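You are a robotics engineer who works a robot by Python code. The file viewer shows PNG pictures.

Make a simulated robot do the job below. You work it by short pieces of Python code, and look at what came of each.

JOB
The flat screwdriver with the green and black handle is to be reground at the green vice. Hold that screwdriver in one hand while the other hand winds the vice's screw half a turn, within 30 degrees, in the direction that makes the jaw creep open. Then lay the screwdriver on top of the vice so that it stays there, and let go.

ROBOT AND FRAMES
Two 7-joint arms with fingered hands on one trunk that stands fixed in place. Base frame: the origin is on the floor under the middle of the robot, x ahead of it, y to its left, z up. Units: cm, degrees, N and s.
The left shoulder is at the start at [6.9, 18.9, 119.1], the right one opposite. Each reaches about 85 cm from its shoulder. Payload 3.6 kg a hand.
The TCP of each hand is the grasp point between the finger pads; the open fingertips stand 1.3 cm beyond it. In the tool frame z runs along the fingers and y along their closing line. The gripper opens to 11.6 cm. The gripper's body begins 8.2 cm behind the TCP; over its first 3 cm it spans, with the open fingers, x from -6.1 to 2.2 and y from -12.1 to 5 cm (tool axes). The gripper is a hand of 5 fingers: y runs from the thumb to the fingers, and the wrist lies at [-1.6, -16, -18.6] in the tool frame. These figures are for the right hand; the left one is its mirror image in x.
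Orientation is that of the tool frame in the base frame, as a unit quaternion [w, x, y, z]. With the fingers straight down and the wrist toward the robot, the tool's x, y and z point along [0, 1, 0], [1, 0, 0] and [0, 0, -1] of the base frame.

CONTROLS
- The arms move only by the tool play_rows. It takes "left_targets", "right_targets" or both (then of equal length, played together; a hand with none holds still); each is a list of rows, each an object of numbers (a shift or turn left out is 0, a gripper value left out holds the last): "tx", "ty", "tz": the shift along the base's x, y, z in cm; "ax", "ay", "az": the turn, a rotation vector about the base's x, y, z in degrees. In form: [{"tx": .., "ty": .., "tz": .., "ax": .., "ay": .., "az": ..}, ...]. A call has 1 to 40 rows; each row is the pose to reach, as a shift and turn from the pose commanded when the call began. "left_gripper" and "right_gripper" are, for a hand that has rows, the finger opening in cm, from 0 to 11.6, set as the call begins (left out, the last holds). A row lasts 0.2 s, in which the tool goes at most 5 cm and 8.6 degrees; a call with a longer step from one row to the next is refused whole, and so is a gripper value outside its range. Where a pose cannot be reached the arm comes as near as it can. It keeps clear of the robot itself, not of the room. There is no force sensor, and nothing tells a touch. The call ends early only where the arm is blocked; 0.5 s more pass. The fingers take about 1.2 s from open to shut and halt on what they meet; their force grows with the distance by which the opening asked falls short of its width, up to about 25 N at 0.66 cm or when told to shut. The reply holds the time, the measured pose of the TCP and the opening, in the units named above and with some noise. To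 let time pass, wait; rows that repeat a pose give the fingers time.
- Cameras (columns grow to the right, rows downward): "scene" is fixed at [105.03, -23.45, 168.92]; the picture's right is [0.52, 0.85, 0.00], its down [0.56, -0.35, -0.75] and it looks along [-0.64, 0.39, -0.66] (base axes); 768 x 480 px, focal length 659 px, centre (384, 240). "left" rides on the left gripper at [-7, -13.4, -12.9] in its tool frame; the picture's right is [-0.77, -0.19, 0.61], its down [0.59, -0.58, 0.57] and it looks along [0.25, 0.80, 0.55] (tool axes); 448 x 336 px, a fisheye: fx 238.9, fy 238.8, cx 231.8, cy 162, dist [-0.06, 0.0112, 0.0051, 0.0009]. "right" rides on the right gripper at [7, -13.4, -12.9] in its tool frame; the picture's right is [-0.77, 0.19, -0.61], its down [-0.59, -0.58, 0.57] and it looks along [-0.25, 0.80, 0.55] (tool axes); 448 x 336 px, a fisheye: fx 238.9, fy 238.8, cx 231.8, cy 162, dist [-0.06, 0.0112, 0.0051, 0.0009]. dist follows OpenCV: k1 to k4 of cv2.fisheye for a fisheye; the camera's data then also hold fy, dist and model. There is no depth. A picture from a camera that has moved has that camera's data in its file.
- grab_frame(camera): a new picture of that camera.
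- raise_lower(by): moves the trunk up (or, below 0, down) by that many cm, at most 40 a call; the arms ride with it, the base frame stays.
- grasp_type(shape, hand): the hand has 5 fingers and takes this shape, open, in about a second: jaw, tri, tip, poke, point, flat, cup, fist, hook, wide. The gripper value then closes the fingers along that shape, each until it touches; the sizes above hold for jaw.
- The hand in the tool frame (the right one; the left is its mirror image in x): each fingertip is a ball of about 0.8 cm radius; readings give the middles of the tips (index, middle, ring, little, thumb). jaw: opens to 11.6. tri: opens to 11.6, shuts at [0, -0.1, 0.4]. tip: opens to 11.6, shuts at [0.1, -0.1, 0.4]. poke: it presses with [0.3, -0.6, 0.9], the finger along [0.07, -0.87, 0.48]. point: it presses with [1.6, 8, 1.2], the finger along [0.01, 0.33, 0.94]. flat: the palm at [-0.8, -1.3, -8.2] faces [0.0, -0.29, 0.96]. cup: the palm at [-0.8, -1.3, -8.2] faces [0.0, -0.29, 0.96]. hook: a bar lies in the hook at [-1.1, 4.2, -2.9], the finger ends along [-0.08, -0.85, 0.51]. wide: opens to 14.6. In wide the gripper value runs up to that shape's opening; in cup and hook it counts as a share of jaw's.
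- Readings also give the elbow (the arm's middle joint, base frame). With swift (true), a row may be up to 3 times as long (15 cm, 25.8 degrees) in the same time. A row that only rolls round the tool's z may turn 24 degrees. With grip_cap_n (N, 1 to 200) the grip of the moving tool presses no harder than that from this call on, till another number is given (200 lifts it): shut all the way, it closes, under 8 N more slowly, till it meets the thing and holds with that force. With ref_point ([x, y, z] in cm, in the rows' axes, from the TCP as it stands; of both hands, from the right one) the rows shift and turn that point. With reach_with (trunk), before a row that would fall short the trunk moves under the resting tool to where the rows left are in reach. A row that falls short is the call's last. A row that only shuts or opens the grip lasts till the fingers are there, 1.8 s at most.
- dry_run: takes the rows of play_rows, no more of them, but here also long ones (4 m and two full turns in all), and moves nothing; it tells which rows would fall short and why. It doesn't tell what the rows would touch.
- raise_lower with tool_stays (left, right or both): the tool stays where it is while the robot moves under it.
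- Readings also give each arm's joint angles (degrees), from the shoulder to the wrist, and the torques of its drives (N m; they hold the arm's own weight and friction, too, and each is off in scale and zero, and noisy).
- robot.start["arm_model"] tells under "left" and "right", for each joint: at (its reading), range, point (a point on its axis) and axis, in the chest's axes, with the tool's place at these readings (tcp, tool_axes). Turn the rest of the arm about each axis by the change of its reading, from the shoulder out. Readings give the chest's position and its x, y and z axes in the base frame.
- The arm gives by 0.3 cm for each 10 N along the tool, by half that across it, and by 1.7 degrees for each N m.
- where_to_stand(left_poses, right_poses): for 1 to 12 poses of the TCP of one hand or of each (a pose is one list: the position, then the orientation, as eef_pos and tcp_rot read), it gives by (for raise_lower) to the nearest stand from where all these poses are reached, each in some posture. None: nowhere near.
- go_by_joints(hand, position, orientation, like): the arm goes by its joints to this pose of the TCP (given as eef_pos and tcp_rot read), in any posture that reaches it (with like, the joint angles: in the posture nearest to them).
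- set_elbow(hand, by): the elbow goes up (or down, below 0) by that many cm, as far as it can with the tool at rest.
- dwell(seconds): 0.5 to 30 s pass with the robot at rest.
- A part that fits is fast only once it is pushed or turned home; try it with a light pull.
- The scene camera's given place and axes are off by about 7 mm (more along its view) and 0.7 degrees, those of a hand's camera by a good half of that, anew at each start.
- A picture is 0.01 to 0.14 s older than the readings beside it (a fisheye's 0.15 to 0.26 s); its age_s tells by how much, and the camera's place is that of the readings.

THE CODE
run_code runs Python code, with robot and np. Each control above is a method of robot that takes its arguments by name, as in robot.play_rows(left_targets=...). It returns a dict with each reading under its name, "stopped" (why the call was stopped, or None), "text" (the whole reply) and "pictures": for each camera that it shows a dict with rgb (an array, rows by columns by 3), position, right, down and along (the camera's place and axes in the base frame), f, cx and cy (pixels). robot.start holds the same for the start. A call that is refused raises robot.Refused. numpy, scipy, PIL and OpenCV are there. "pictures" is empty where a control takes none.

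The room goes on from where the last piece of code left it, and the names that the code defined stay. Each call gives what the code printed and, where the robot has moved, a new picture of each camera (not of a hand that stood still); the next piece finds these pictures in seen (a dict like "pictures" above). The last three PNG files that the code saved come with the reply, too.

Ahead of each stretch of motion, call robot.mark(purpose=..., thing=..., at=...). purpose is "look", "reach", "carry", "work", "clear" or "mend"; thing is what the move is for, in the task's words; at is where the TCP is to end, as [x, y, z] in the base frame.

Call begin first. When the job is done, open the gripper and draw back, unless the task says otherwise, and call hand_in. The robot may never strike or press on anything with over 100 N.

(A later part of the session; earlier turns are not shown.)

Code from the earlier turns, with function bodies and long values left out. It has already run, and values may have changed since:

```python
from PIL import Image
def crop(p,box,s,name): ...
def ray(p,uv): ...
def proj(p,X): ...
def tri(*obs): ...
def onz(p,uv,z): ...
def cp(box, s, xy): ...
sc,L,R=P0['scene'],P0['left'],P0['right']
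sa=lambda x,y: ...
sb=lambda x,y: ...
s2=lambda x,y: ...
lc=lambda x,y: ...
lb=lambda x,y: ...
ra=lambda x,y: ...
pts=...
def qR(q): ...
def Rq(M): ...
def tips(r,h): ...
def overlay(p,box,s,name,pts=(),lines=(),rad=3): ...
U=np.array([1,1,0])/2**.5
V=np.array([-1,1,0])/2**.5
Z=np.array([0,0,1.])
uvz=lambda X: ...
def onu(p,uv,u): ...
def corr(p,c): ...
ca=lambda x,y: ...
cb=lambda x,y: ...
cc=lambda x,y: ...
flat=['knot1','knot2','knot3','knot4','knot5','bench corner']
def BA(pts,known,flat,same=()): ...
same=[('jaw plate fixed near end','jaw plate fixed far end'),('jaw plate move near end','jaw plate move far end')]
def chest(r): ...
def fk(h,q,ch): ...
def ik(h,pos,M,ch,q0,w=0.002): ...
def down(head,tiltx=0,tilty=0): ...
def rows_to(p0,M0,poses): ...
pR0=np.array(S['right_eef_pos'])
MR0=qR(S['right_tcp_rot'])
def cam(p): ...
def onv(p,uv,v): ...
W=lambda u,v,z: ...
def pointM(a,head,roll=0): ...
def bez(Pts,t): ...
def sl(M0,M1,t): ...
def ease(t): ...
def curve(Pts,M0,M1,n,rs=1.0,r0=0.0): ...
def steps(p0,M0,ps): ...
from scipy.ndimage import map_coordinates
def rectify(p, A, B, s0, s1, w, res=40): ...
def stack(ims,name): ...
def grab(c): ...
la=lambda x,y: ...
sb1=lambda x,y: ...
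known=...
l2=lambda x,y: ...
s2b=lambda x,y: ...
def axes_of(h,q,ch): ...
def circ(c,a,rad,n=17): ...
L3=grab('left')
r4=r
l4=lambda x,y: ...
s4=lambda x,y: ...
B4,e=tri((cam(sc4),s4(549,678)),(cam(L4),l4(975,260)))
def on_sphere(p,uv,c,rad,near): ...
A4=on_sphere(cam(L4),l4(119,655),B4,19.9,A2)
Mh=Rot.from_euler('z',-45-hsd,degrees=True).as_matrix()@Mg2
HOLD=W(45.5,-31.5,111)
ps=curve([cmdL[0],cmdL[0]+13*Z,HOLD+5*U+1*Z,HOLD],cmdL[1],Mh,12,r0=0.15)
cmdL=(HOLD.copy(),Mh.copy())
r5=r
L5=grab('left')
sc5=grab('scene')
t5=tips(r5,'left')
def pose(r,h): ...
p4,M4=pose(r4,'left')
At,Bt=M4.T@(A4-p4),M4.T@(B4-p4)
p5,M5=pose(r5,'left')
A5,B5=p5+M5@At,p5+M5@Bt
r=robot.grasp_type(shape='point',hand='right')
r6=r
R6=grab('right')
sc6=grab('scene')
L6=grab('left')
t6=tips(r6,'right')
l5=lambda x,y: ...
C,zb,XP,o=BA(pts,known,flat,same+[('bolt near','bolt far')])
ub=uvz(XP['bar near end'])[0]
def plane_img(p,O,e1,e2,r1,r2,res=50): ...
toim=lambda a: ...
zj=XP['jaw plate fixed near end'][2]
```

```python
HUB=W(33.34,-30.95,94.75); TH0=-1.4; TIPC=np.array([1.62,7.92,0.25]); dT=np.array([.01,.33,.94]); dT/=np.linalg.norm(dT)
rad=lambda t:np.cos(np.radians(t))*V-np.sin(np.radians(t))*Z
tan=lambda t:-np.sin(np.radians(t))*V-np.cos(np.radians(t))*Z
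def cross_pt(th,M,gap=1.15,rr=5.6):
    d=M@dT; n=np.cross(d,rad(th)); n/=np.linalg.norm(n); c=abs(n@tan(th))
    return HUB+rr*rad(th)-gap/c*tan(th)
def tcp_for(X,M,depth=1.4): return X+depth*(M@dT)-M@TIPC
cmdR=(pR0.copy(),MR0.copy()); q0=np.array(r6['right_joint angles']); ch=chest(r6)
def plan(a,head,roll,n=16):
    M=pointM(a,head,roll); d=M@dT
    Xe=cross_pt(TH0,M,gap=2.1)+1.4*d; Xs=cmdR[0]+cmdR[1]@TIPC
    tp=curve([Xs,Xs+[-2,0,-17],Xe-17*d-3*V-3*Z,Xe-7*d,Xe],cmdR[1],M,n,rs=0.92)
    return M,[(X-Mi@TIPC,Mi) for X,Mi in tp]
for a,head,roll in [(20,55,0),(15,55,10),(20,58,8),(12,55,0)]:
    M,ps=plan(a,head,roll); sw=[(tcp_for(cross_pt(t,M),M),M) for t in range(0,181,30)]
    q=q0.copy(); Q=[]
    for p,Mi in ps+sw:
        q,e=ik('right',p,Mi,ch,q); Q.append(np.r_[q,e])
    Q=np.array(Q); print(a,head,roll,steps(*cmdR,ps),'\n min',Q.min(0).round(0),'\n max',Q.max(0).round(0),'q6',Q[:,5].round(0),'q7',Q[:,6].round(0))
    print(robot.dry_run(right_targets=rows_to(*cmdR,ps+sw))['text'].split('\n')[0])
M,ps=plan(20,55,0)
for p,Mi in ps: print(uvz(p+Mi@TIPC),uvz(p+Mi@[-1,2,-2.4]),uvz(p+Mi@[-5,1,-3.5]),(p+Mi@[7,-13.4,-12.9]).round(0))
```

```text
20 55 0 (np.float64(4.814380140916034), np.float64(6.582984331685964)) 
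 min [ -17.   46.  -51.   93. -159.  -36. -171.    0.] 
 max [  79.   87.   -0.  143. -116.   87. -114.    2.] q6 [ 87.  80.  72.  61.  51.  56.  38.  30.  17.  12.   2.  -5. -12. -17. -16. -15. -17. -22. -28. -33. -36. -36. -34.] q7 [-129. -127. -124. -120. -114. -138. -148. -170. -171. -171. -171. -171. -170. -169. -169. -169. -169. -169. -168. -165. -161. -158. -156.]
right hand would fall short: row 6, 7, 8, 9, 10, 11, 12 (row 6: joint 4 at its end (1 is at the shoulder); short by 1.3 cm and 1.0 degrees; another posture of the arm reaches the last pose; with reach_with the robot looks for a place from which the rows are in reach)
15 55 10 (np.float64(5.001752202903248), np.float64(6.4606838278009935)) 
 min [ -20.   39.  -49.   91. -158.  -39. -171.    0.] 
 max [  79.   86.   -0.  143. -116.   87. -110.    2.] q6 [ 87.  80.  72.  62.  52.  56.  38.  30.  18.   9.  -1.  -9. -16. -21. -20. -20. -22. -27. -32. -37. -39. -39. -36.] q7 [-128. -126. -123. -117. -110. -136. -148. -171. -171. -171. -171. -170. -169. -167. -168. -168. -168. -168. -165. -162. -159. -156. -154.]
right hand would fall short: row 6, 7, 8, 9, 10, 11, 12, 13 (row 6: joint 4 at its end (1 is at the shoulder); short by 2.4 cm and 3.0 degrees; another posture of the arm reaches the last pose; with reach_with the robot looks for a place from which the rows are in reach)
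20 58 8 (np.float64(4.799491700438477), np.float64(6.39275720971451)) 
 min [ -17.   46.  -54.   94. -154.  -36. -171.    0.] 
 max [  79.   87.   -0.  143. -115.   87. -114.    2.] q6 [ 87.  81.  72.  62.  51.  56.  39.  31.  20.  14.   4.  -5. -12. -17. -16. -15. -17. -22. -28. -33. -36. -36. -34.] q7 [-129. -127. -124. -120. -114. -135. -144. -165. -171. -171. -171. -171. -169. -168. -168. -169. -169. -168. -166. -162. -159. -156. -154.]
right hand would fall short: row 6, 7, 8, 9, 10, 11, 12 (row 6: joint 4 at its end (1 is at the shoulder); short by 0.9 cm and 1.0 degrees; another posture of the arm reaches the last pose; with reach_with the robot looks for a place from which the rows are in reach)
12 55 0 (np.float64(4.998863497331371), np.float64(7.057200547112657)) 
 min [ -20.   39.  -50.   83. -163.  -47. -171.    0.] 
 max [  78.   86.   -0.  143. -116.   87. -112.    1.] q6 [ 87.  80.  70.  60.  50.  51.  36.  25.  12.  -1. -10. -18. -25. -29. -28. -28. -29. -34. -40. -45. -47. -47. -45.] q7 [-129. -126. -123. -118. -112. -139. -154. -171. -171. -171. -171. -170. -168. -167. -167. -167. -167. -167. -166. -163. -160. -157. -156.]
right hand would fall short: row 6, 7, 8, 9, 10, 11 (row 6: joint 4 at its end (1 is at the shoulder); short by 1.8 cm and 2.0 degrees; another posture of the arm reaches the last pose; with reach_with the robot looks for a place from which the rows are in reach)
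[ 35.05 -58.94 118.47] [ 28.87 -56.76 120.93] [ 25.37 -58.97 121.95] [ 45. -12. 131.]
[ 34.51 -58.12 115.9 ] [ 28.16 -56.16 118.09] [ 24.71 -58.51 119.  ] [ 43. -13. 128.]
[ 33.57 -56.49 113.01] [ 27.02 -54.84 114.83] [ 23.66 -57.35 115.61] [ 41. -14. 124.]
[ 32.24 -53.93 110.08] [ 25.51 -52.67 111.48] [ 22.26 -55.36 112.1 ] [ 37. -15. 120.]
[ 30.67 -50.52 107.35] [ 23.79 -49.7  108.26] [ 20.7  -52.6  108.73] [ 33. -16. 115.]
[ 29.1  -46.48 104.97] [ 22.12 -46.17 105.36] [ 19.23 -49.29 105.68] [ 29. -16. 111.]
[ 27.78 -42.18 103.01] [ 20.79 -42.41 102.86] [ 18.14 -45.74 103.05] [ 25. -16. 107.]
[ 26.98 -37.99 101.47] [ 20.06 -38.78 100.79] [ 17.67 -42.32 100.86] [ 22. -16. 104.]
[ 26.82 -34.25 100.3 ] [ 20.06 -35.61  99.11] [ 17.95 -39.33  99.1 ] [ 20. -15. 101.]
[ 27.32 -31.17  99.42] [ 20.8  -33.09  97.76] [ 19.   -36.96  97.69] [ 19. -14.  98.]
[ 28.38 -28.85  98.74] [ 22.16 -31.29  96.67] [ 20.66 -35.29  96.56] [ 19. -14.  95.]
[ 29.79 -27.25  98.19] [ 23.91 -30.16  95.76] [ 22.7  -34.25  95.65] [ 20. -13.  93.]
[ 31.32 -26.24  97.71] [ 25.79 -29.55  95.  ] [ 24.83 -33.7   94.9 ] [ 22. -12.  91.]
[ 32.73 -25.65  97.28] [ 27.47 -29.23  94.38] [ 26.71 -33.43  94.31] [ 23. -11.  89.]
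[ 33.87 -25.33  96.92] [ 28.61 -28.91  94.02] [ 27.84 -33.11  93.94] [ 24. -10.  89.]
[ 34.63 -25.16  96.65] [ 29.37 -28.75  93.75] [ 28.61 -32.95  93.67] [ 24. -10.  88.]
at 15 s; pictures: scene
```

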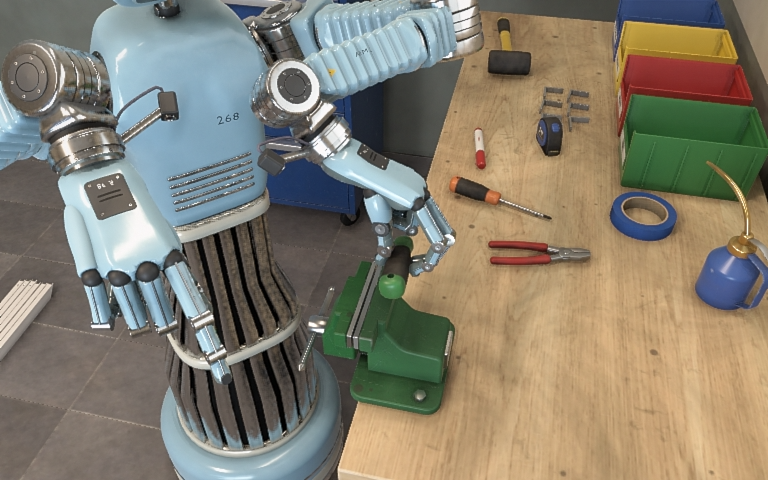

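```python
def plan(a,head,roll,n=16,nr=11,c1=(3,-2,-20),back=7,side=5,lift=0):
    M=pointM(a,head,roll); d=M@dT
    Xe=cross_pt(TH0,M,gap=2.1)+1.4*d; Xs=cmdR[0]+cmdR[1]@TIPC
    Pts=[Xs,Xs+c1,Xe-back*U-side*2*V+lift*Z,Xe-back*d,Xe]; out=[]
    for i in range(1,n+1):
        X=bez(Pts,ease(i/n)); t=min(i/nr,1); t=0.7*t+0.3*t*t*(3-2*t); Mi=sl(cmdR[1],M,t); out.append((X-Mi@TIPC,Mi))
    return M,out
for kw in [dict(a=20,head=57,roll=5),dict(a=18,head=57,roll=5,back=6,lift=-2),dict(a=18,head=60,roll=5,back=6,c1=(4,-2,-18))]:
    M,ps=plan(**kw); sw=[(tcp_for(cross_pt(t,M),M),M) for t in range(0,181,30)]
    q=q0.copy(); Q=[]
    for p,Mi in ps+sw:
        q,e=ik('right',p,Mi,ch,q); Q.append(np.r_[q,e])
    Q=np.array(Q); print(kw,steps(*cmdR,ps),'\n min',Q.min(0).round(0),'\n max',Q.max(0).round(0),'\nq4',Q[:,3].round(0),'\nq6',Q[:,5].round(0),'\nq7',Q[:,6].round(0))
    print(robot.dry_run(right_targets=rows_to(*cmdR,ps+sw))['text'].split('\n')[0])
M,ps=plan(18,57,5,back=6,lift=-2)
for p,Mi in ps: print(uvz(p+Mi@TIPC),uvz(p+Mi@[-1,2,-2.4]),uvz(p+Mi@[-5,1,-3.5]),uvz(p+Mi@[2.06,3.25,-3.8]),(p+Mi@[7,-13.4,-12.9]).round(0))
```

```text
{'a': 20, 'head': 57, 'roll': 5} (np.float64(4.556303312171135), np.float64(7.532911970773833)) 
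 min [   1.   44.  -49.   93. -163.  -35. -161.    0.] 
 max [  75.   80.  -19.  126. -116.   82. -131.    0.] 
q4 [110. 115. 119. 123. 125. 126. 126. 125. 123. 121. 118. 120. 120. 120. 119. 118. 116. 110. 103.  97.  93.  93.  97.] 
q6 [ 82.  70.  56.  42.  30.  19.   8.  -1. -10. -17. -22. -20. -17. -16. -15. -14. -16. -21. -27. -32. -35. -35. -33.] 
q7 [-131. -131. -131. -131. -131. -134. -139. -143. -146. -148. -151. -154. -156. -158. -159. -159. -160. -161. -160. -158. -154. -151. -149.]
every row is in reach
{'a': 18, 'head': 57, 'roll': 5, 'back': 6, 'lift': -2} (np.float64(4.687429412323636), np.float64(7.67276981183739)) 
 min [   1.   43.  -49.   91. -163.  -38. -162.    0.] 
 max [  75.   80.  -19.  125. -116.   82. -130.    0.] 
q4 [110. 115. 119. 123. 124. 125. 124. 122. 120. 117. 115. 117. 117. 117. 117. 116. 114. 108. 101.  94.  91.  91.  94.] 
q6 [ 82.  70.  55.  41.  29.  18.   7.  -3. -12. -19. -25. -23. -20. -19. -18. -18. -19. -25. -30. -35. -38. -38. -36.] 
q7 [-130. -131. -131. -130. -131. -134. -139. -143. -146. -149. -153. -156. -158. -159. -160. -160. -161. -162. -161. -158. -155. -152. -150.]
every row is in reach
{'a': 18, 'head': 60, 'roll': 5, 'back': 6, 'c1': (4, -2, -18)} (np.float64(4.649886672917261), np.float64(7.885471498141865)) 
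 min [   6.   45.  -52.   88. -163.  -41. -159.    0.] 
 max [  76.   80.  -20.  123. -115.   82. -131.    0.] 
q4 [110. 114. 118. 121. 123. 123. 123. 122. 119. 117. 113. 115. 116. 116. 115. 114. 112. 106.  99.  92.  88.  88.  92.] 
q6 [ 82.  70.  55.  40.  28.  16.   5.  -6. -15. -22. -28. -25. -23. -22. -21. -20. -22. -27. -33. -38. -41. -41. -39.] 
q7 [-131. -132. -133. -134. -135. -139. -143. -147. -150. -151. -152. -154. -156. -156. -157. -157. -158. -159. -158. -156. -152. -149. -147.]
every row is in reach
[ 35.32 -59.49 118.13] [ 28.99 -57.5  120.34] [ 25.52 -59.82 121.24] [ 31.86 -56.02 121.91] [ 45. -13. 130.]
[ 35.25 -59.36 115.09] [ 28.65 -57.79 116.77] [ 25.29 -60.34 117.45] [ 31.27 -56.09 118.53] [ 44. -16. 126.]
[ 34.99 -58.44 111.65] [ 28.16 -57.38 112.73] [ 24.97 -60.18 113.18] [ 30.48 -55.44 114.67] [ 42. -17. 121.]
[ 34.49 -56.49 108.19] [ 27.52 -56.01 108.62] [ 24.55 -59.06 108.84] [ 29.49 -53.85 110.71] [ 40. -19. 115.]
[ 33.77 -53.49 105.  ] [ 26.78 -53.62 104.75] [ 24.08 -56.92 104.77] [ 28.34 -51.26 106.97] [ 37. -20. 110.]
[ 32.93 -49.63 102.31] [ 26.04 -50.39 101.4 ] [ 23.65 -53.92 101.24] [ 27.15 -47.86 103.69] [ 34. -20. 105.]
[ 32.08 -45.23 100.23] [ 25.4  -46.62  98.69] [ 23.36 -50.36  98.4 ] [ 26.07 -43.97 101.01] [ 31. -20. 100.]
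[ 31.37 -40.72  98.8 ] [ 25.   -42.71  96.69] [ 23.31 -46.61  96.31] [ 25.23 -39.96  99.  ] [ 29. -19.  96.]
[ 30.92 -36.5   97.92] [ 24.93 -39.01  95.33] [ 23.59 -43.04  94.89] [ 24.74 -36.23  97.58] [ 27. -18.  93.]
[ 30.8  -32.86  97.48] [ 25.22 -35.84  94.49] [ 24.2  -39.95  94.03] [ 24.66 -33.04  96.67] [ 25. -16.  91.]
[ 31.03 -29.98  97.31] [ 25.85 -33.33  94.01] [ 25.12 -37.51  93.55] [ 24.98 -30.55  96.1 ] [ 25. -15.  89.]
[ 31.58 -27.9   97.25] [ 26.4  -31.25  93.95] [ 25.66 -35.42  93.49] [ 25.53 -28.46  96.04] [ 24. -13.  89.]
[ 32.34 -26.53  97.18] [ 27.16 -29.88  93.88] [ 26.43 -34.05  93.42] [ 26.29 -27.09  95.97] [ 23. -12.  89.]
[ 33.2  -25.72  97.05] [ 28.03 -29.07  93.75] [ 27.29 -33.25  93.29] [ 27.15 -26.28  95.84] [ 23. -11.  89.]
[ 34.02 -25.3   96.86] [ 28.84 -28.65  93.56] [ 28.1  -32.83  93.1 ] [ 27.96 -25.86  95.65] [ 24. -10.  88.]
[ 34.64 -25.12  96.67] [ 29.46 -28.46  93.37] [ 28.73 -32.64  92.91] [ 28.59 -25.68  95.46] [24. -9. 88.]
at 15 s; pictures: scene
```

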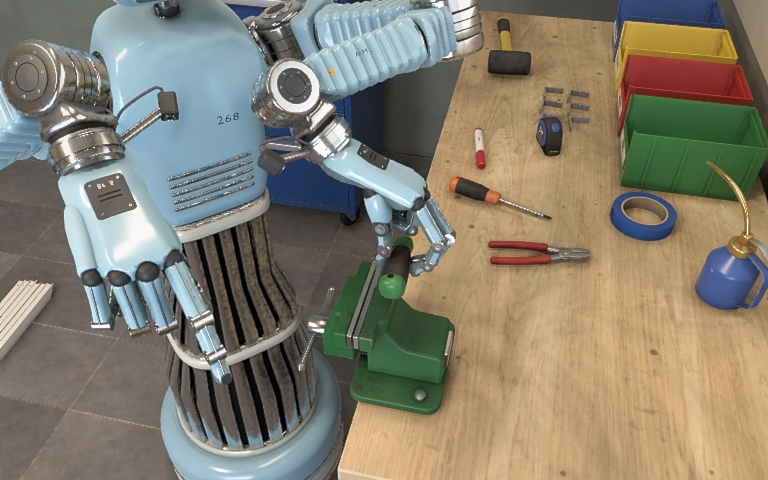

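```python
MW,ps=plan(20,57,5,back=8.5,lift=2); sw=[(tcp_for(cross_pt(t,MW),MW),MW) for t in range(0,181,30)]
print(steps(*cmdR,ps)); print(np.array([uvz(p+Mi@TIPC) for p,Mi in ps])[6:])
dr=robot.dry_run(right_targets=rows_to(*cmdR,ps+sw))['text'].split('\n')[0]; print(dr)
assert dr.startswith('every row') and steps(*cmdR,ps)[0]<5
robot.mark(purpose='reach',thing="vice's screw (tommy bar)",at=[round(float(x),1) for x in ps[-1][0]])
r=robot.play_rows(right_targets=rows_to(*cmdR,ps))
cmdR=(ps[-1][0].copy(),MW.copy()); print(cmdR[0],Rq(MW)); print(r['text'])
r7=r; R7=grab('right'); sc7=grab('scene'); L7=grab('left'); t7=tips(r7,'right'); print([uvz(t) for t in t7])
barl=lambda th:[HUB+7.5*rad(th),HUB-7.5*rad(th)]
overlay(cam(sc7),(220,240,420,420),6,'a.png',list(t7)+[HUB],[barl(TH0)])
overlay(cam(R7),(100,20,400,270),4,'b.png',list(t7)+[HUB],[barl(TH0)])
```

```text
(np.float64(4.469387037305398), np.float64(7.532911970773833))
[[ 30.81 -45.32 101.82]
 [ 29.87 -40.85 100.55]
 [ 29.28 -36.66  99.67]
 [ 29.16 -33.06  99.08]
 [ 29.52 -30.19  98.62]
 [ 30.31 -28.1   98.22]
 [ 31.4  -26.7   97.8 ]
 [ 32.61 -25.84  97.38]
 [ 33.75 -25.36  96.97]
 [ 34.62 -25.12  96.65]]
every row is in reach
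[40.2   1.79 90.58] [np.float64(0.09201718248462587), np.float64(0.286200680210862), np.float64(0.8569660349025705), np.float64(0.41860628733667776)]
t: 18.4
left_eef_pos: [54.34, 9.92, 110.92]
left_tcp_rot: [0.074, 0.355, 0.929, -0.072]
left_gripper_width: 2.66
left_shape: tri
left_fingertips: [[-0.92, 2.26, 0.39], [1.04, 2.21, 0.42], [2.58, -2.53, -6.51], [3.75, -2.67, -7.19], [0.02, -1.97, 0.45]]
left_joint angles: [105.5, 51.8, -75.2, 111.8, 68.2, -109.1, 128.7]
left_joint torques: [15.68, 4.59, 6.44, -1.38, -1.12, -0.55, 0.09]
left_elbow: [34.17, 30.8, 130.13]
right_eef_pos: [39.99, 1.77, 90.7]
right_tcp_rot: [0.091, 0.288, 0.856, 0.42]
right_gripper_width: 10.8
right_shape: point
right_fingertips: [[1.43, 7.78, 0.4], [-1.0, -2.72, -5.36], [-2.58, -3.12, -6.14], [-3.82, -3.21, -6.57], [1.71, 2.93, -3.68]]
right_joint angles: [5.7, 45.6, -41.5, 118.1, -164.5, -14.4, -158.1]
right_joint torques: [6.9, 3.23, 6.26, 6.27, 0.11, -1.73, 0.0]
right_elbow: [7.71, -40.12, 94.65]
right joints allow a turn about the tool's z of: [40.0, -50.0]
trunk travel left (down, up): [-37.5, 38.7]
chest position: [2.94, 0.07, 118.22]
chest axes: [[0.9954, 0.0001, -0.0961], [-0.0001, 1.0, 0.0], [0.0961, 0.0, 0.9954]]
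[array([ 34.52, -25.19,  96.57]), array([ 23.94, -29.15,  91.9 ]), array([ 23.38, -30.87,  91.94]), array([ 23.22, -32.17,  92.04]), array([ 28.32, -25.91,  95.43])]
at 18 s; pictures: scene, right, a.png, b.png
```

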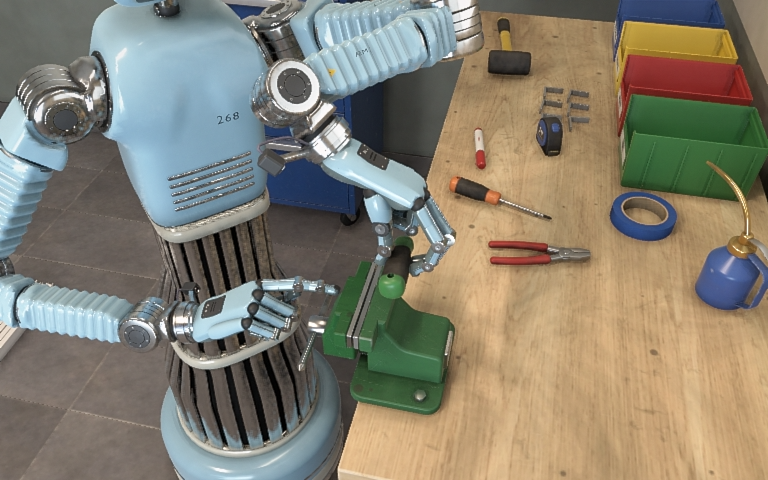

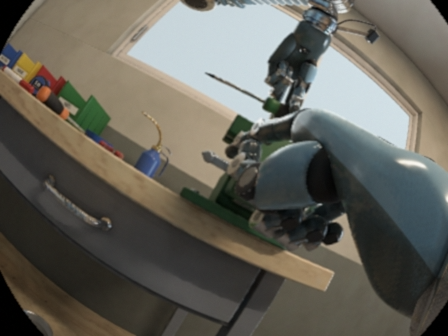

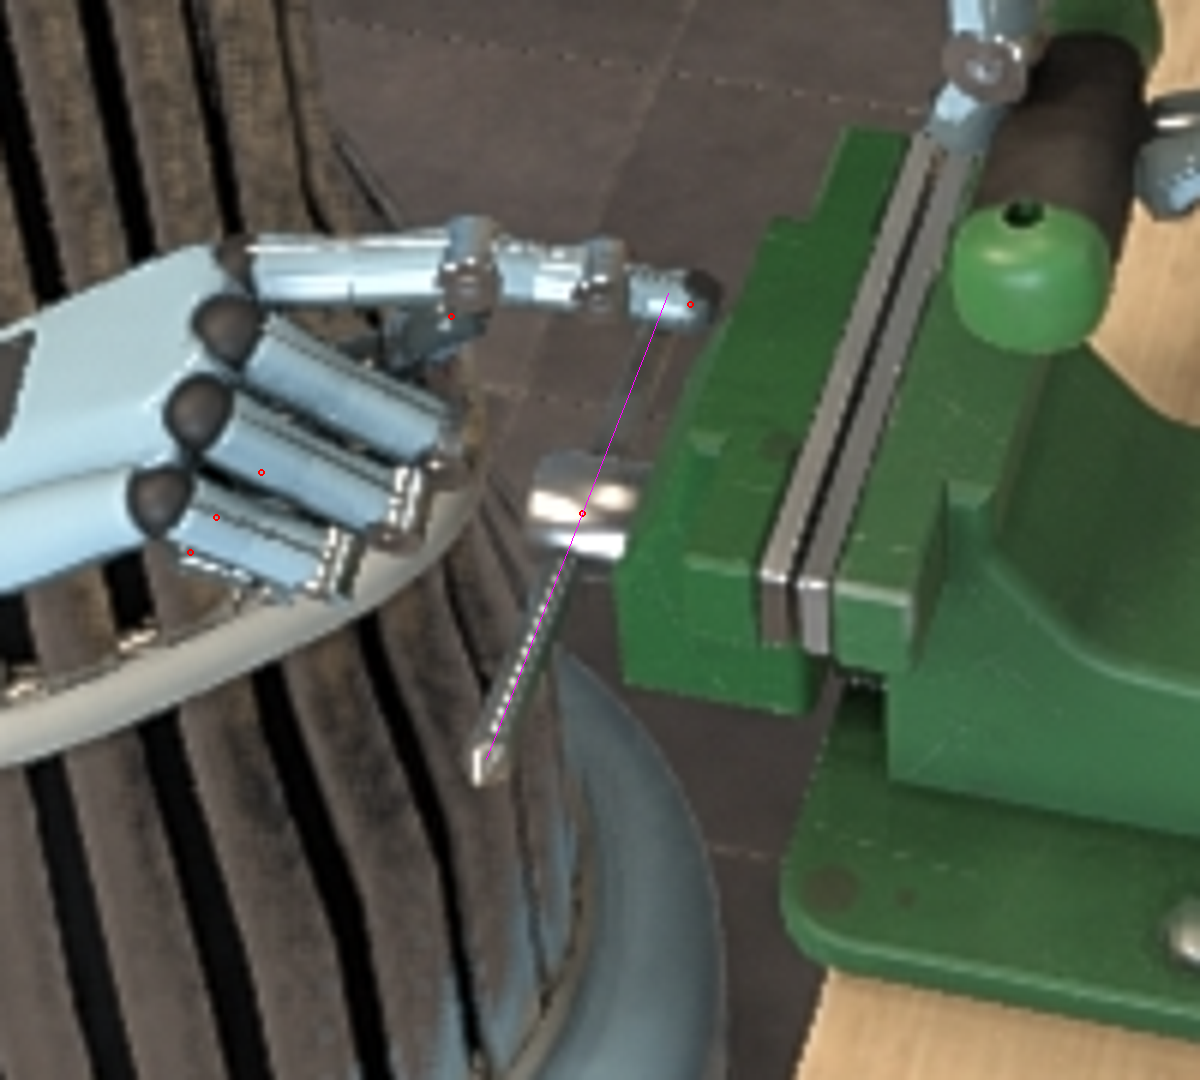

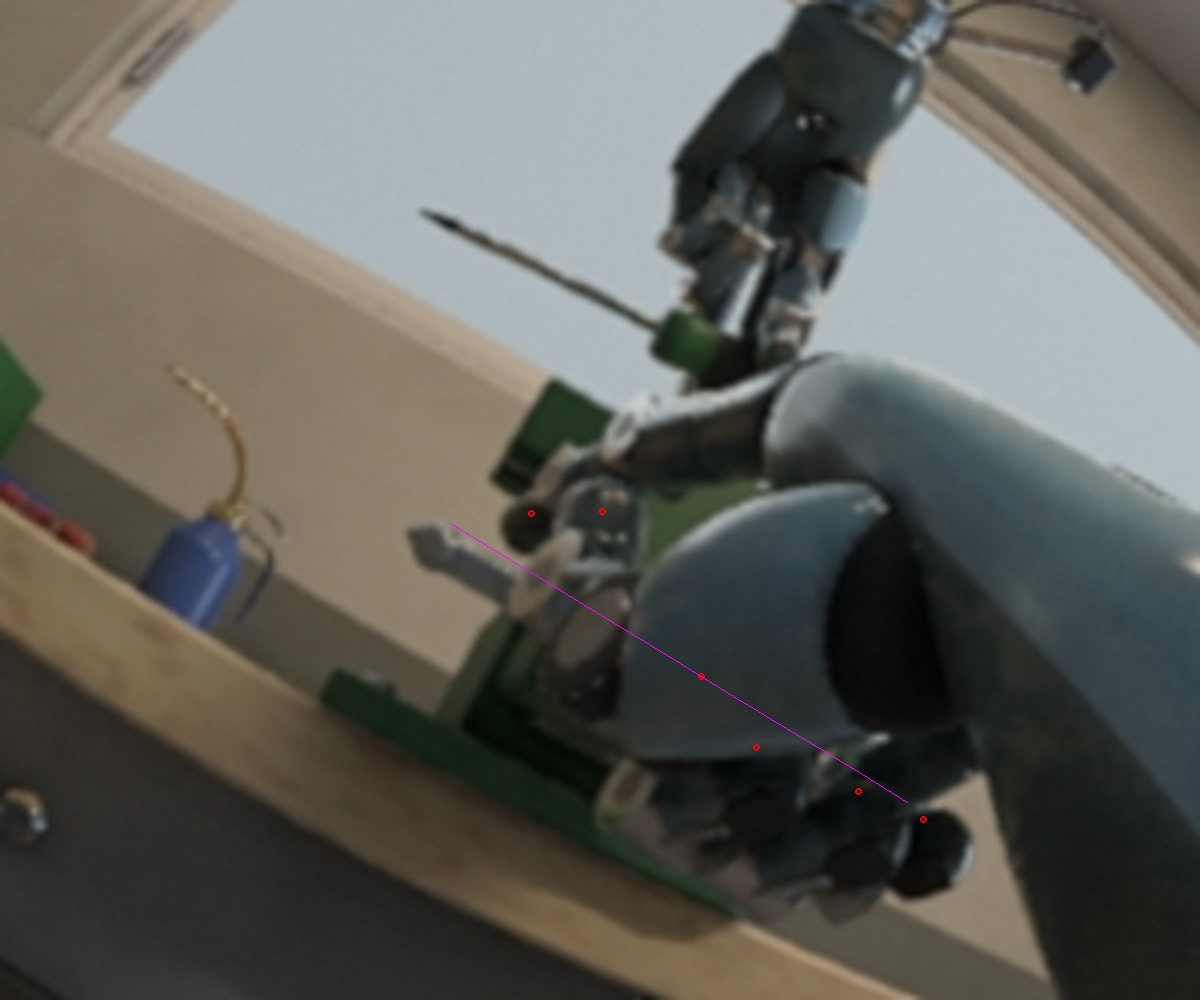

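```python
R7=grab('right'); print(r7['t'],R7['age_s'])
r7c=lambda x,y:cp((100,20),4,(x,y)); s7=lambda x,y:cp((220,240),6,(x,y))
pts['bar far end']=[(sc,sa(257,247)),(R7,r7c(432,547))]
pts['held tip']=[(L7,l5(107,535)),(R7,r7c(420,211))]
known+= [(R7,r7c(528,526),t7[0],1.0),(sc7,s7(693,298),t7[0],1.0)]
C,zb,XP,o=BA(pts,known,flat,same+[('bolt near','bolt far')]); print(C,zb)
for k in ['bar near end','bar far end','held tip','jaw plate fixed near end','jaw plate fixed far end']: print(k,uvz(XP[k]),[np.round(proj(cam(p),XP[k])-uv,1) for p,uv in pts[k]])
def gapprof(p,v0=(27,36.5)):
    a=plane_img(cam(p),W(0,0,XP['jaw plate fixed near end'][2]),-V,-U,v0,(-43,-38),res=100)
    g=(a[...,0]+a[...,2]).mean(1)/2; u=43-np.arange(len(g))/100
    # outer edges of the two steel plates
    dg=np.gradient(g); i0=np.argmax(np.where((u>41.3)&(u<42.1),dg,-9)); i1=np.argmin(np.where((u>39.2)&(u<40.2),dg,9))
    return u,g,round(u[i0],2),round(u[i1],2),round(u[i0]-u[i1],2)
for p in (L6,L7,sc6,sc7): print(p['cam'],gapprof(p)[2:])
overlay(cam(R7),(100,20,400,270),4,'b.png',list(t7)+[HUB,XP['bar far end'],XP['jaw plate move far end']],[[XP['bar far end'],XP['bar near end']]])
```

```text
18.4 0.215
[[-0.23  0.04  0.02 -0.69  0.23  0.28]
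 [-0.07  0.12  1.01 -0.32  0.13 -0.06]
 [ 0.09 -0.3   0.24  0.    0.1  -0.27]] 90.05326417160482
bar near end [ 33.36 -38.6   94.6 ] [array([-0.3,  0.1]), array([ 0.1, -0.3]), array([-0.2,  0. ])]
bar far end [ 33.23 -23.3   94.38] [array([-0. ,  0.7]), array([-0.1, -0.3])]
held tip [ 45.41 -15.64 109.16] [array([-0.3,  0.1]), array([0.1, 0.4])]
jaw plate fixed near end [ 41.27 -38.02 102.47] [array([-0.3,  0.3]), array([0.4, 0.2]), array([-0. ,  0.2]), array([-0.3, -0.6])]
jaw plate fixed far end [ 41.28 -23.92 102.46] [array([0. , 0.1]), array([-0.1, -0.3]), array([-0.2,  0.2])]
left (np.float64(41.61), np.float64(40.03), np.float64(1.58))
left (np.float64(41.6), np.float64(40.03), np.float64(1.57))
scene (np.float64(41.62), np.float64(40.09), np.float64(1.53))
scene (np.float64(41.61), np.float64(40.1), np.float64(1.51))
at 18 s; pictures: b.png
```

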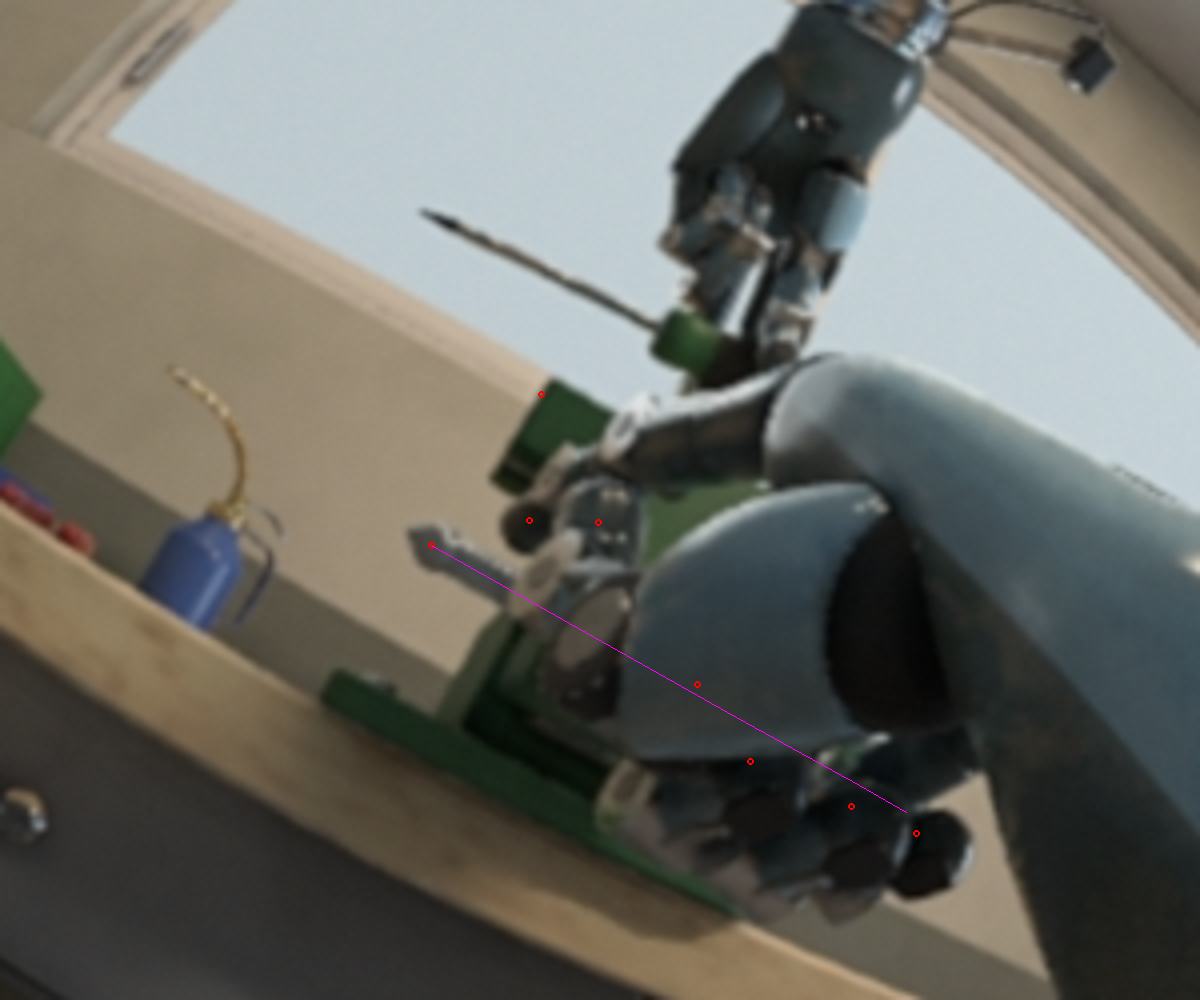

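```python
HUB=W(33.3,-30.95,94.55); TH0=0
def sweep(ths): return [(tcp_for(cross_pt(t,MW,gap=1.1),MW,depth=1.6),MW) for t in ths]
ps=sweep([-4,3,11,20,30,41,51,60]); print(steps(*cmdR,ps))
end=sweep([180])[0][0]
robot.mark(purpose='work',thing="vice's screw (tommy bar)",at=[round(float(x),1) for x in end])
r=robot.play_rows(right_targets=rows_to(*cmdR,ps))
cmdR=(ps[-1][0].copy(),MW.copy()); print(cmdR[0]); print(r['text'])
r8=r; R8=grab('right'); sc8=grab('scene'); L8=grab('left'); t8=tips(r8,'right'); print([uvz(t) for t in t8])
for p in (L8,sc8): print(p['cam'],gapprof(p)[2:])
overlay(cam(sc8),(220,240,420,420),6,'a.png',list(t8)+[HUB],[barl(60)])
overlay(cam(R8),(100,20,400,270),4,'b.png',list(t8)+[HUB],[barl(60)])
```

```text
(np.float64(1.1084825488282322), np.float64(0.0))
[41.54  0.65 83.63]
t: 20.5
left_eef_pos: [54.05, 9.87, 110.98]
left_tcp_rot: [0.075, 0.356, 0.929, -0.073]
left_gripper_width: 2.66
left_shape: tri
left_fingertips: [[-0.92, 2.26, 0.39], [1.04, 2.21, 0.42], [2.58, -2.53, -6.51], [3.75, -2.67, -7.19], [0.02, -1.97, 0.45]]
left_joint angles: [105.5, 51.7, -75.2, 111.7, 68.2, -109.1, 128.6]
left_joint torques: [16.07, 4.71, 6.72, -1.01, -1.06, -0.68, 0.05]
left_elbow: [34.42, 30.86, 129.86]
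right_eef_pos: [41.03, 1.28, 86.39]
right_tcp_rot: [0.101, 0.27, 0.842, 0.456]
right_gripper_width: 0.0
right_shape: point
right_fingertips: [[2.23, 9.91, -1.38], [-1.0, -2.72, -5.36], [-2.58, -3.12, -6.14], [-3.82, -3.21, -6.57], [1.71, 2.93, -3.68]]
right_joint angles: [10.1, 43.8, -48.1, 103.1, -161.3, -31.2, -161.8]
right_joint torques: [-9.78, 14.61, -2.39, -16.99, -1.27, 11.01, -0.98]
right_elbow: [9.83, -38.88, 94.03]
right joints allow a turn about the tool's z of: [50.0, -40.0]
trunk travel left (down, up): [-37.5, 38.7]
chest position: [2.61, -0.0, 118.34]
chest axes: [[0.9956, 0.0006, -0.0934], [-0.0007, 1.0, -0.0006], [0.0934, 0.0006, 0.9956]]
[array([ 33.97, -25.69,  95.49]), array([ 24.3 , -30.36,  87.1 ]), array([ 23.77, -32.08,  87.09]), array([ 23.63, -33.39,  87.16]), array([ 28.29, -27.05,  91.  ])]
left (np.float64(41.68), np.float64(40.1), np.float64(1.58))
scene (np.float64(41.6), np.float64(40.1), np.float64(1.5))
at 20 s; pictures: scene, right, left, a.png, b.png
```

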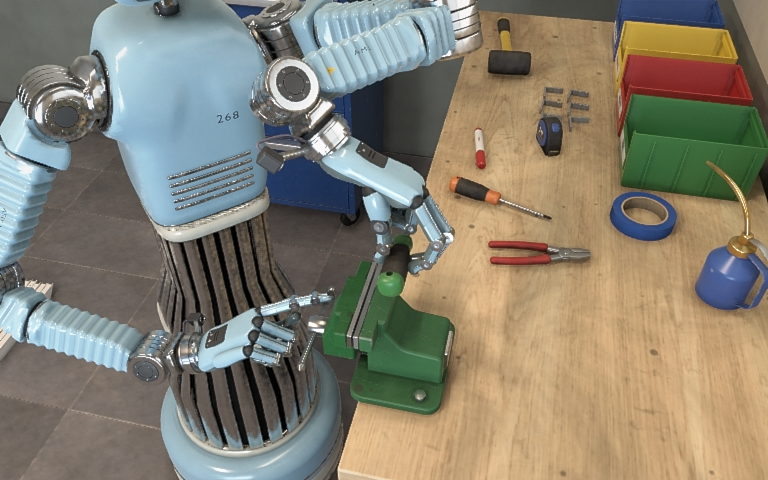

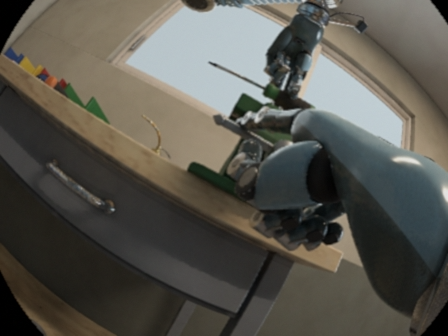

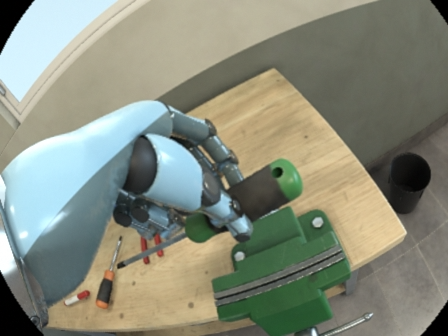

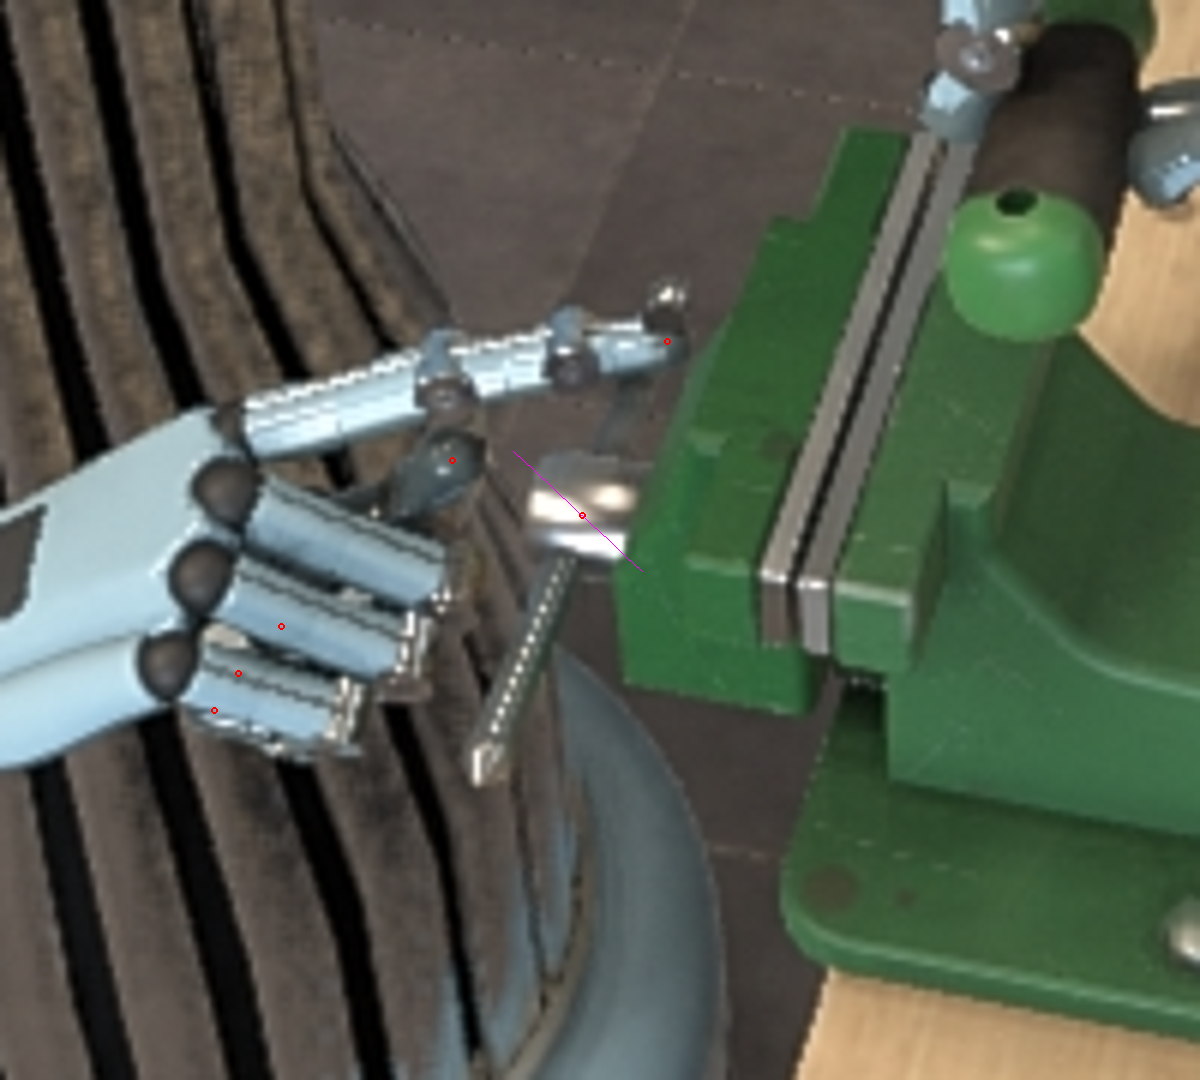

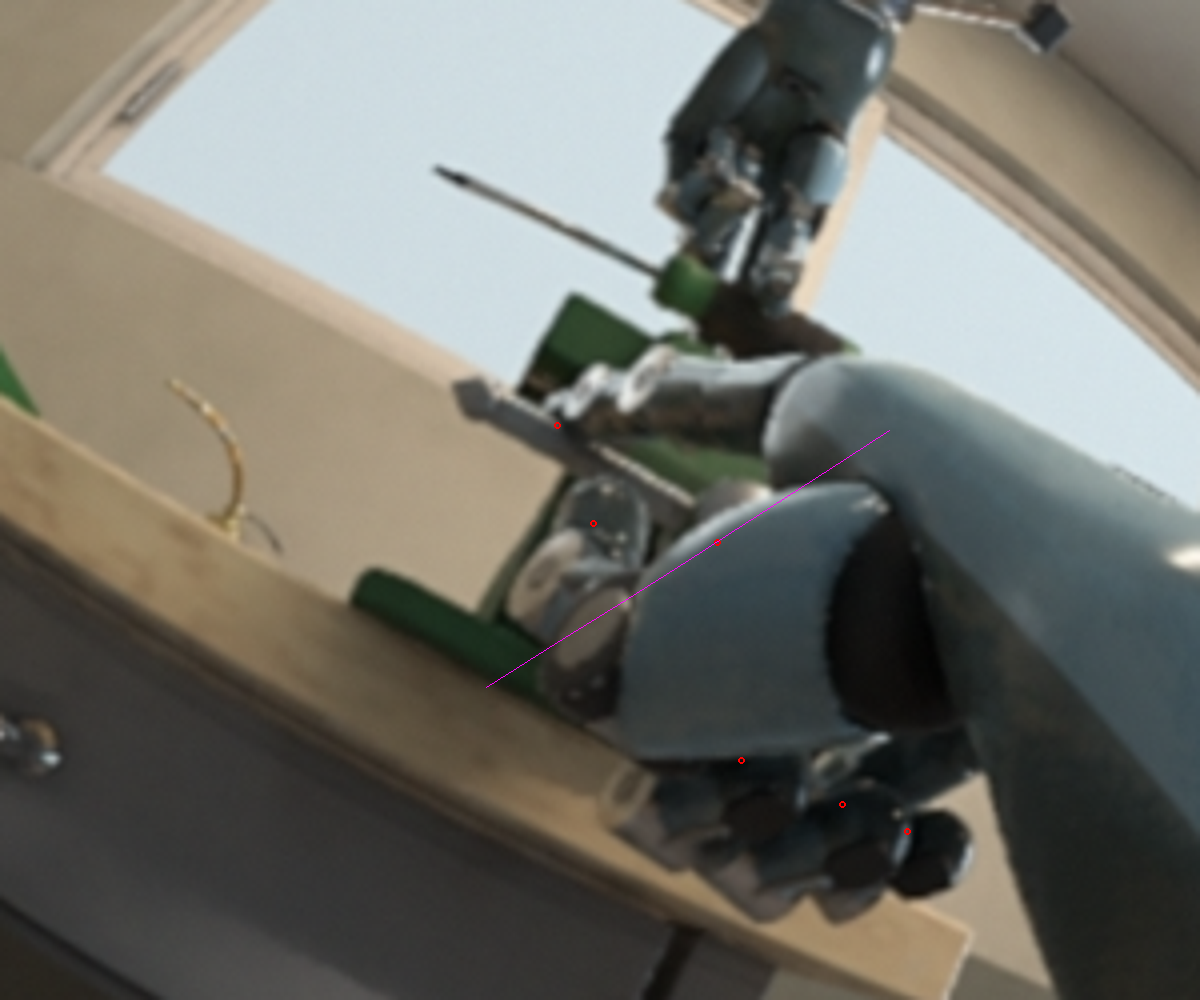

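```python
print(r8['stopped'])
def cross_cw(th,M,gap=1.1,rr=5.6):
    d=M@dT; n=np.cross(d,rad(th)); n/=np.linalg.norm(n); c=abs(n@tan(th))
    return HUB+rr*rad(th)+gap/c*tan(th)
def sweep_cw(ths,gap=1.1): return [(tcp_for(cross_cw(t,MW,gap=gap),MW,depth=1.6),MW) for t in ths]
d=MW@dT
back=sweep([44,22,2])
Xa=cross_pt(0,MW,gap=2.0)+1.4*d; Xb=cross_cw(180,MW,gap=2.0)+1.6*d
arc=[(bez([Xa,Xa+2.2*Z-3.8*U,Xb+2.2*Z-3.8*U,Xb],t)-MW@TIPC,MW) for t in (0.03,0.2,0.38,0.56,0.73,0.88,1.0)]
ps=back+arc
print(steps(*cmdR,ps)); print(np.array([uvz(p+Mi@TIPC) for p,Mi in ps]))
dr=robot.dry_run(right_targets=rows_to(*cmdR,ps+sweep_cw(range(180,-1,-30))))['text'].split('\n')[0]; print(dr)
assert dr.startswith('every row')
robot.mark(purpose='mend',thing="vice's screw (tommy bar)",at=[round(float(x),1) for x in ps[-1][0]])
r=robot.play_rows(right_targets=rows_to(*cmdR,ps))
cmdR=(ps[-1][0].copy(),MW.copy()); print(cmdR[0]); print(r['text'])
r9=r; R9=grab('right'); sc9=grab('scene'); L9=grab('left'); t9=tips(r9,'right'); print([uvz(t) for t in t9])
for p in (L9,sc9): print(p['cam'],gapprof(p)[2:])
overlay(cam(sc9),(220,240,420,420),6,'a.png',list(t9)+[HUB],[barl(0)])
overlay(cam(R9),(100,20,400,270),4,'b.png',list(t9)+[HUB],[barl(0)])
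```

```text
None
(np.float64(2.9709374176166854), np.float64(0.0))
[[ 34.77 -25.82  90.91]
 [ 34.77 -25.    92.96]
 [ 34.77 -24.98  94.98]
 [ 34.25 -25.09  96.4 ]
 [ 32.78 -26.22  97.26]
 [ 31.96 -28.67  97.74]
 [ 31.88 -31.64  97.79]
 [ 32.49 -34.22  97.45]
 [ 33.56 -35.78  96.84]
 [ 34.77 -36.22  96.14]]
every row is in reach
[48.15 -5.96 90.06]
t: 23.1
left_eef_pos: [54.33, 9.88, 110.95]
left_tcp_rot: [0.074, 0.356, 0.929, -0.073]
left_gripper_width: 2.66
left_shape: tri
left_fingertips: [[-0.92, 2.26, 0.39], [1.04, 2.21, 0.42], [2.58, -2.53, -6.51], [3.75, -2.67, -7.19], [0.02, -1.97, 0.45]]
left_joint angles: [105.4, 51.8, -75.0, 111.8, 68.2, -109.3, 128.6]
left_joint torques: [16.21, 4.33, 6.84, -1.44, -1.07, -0.67, 0.04]
left_elbow: [34.25, 30.54, 129.76]
right_eef_pos: [48.27, -5.93, 89.98]
right_tcp_rot: [0.092, 0.286, 0.857, 0.419]
right_gripper_width: 0.0
right_shape: point
right_fingertips: [[1.49, 7.72, 0.43], [-1.0, -2.72, -5.36], [-2.58, -3.12, -6.14], [-3.82, -3.21, -6.57], [1.71, 2.93, -3.68]]
right_joint angles: [20.6, 57.4, -48.3, 102.3, -152.4, -30.0, -153.5]
right_joint torques: [10.41, 5.98, 8.85, 4.77, 0.21, -1.69, -0.05]
right_elbow: [14.81, -43.45, 100.68]
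right joints allow a turn about the tool's z of: [50.0, -60.0]
trunk travel left (down, up): [-37.5, 38.7]
chest position: [3.06, -0.04, 118.2]
chest axes: [[0.9954, 0.0003, -0.0963], [-0.0002, 1.0, 0.0002], [0.0963, -0.0002, 0.9954]]
[array([ 34.9 , -36.39,  95.78]), array([ 24.36, -40.46,  91.19]), array([ 23.8 , -42.18,  91.25]), array([ 23.64, -43.48,  91.35]), array([ 28.73, -37.2 ,  94.7 ])]
left (np.float64(41.58), np.float64(40.0), np.float64(1.58))
scene (np.float64(41.6), np.float64(40.1), np.float64(1.5))
at 23 s; pictures: scene, right, a.png, b.png
```

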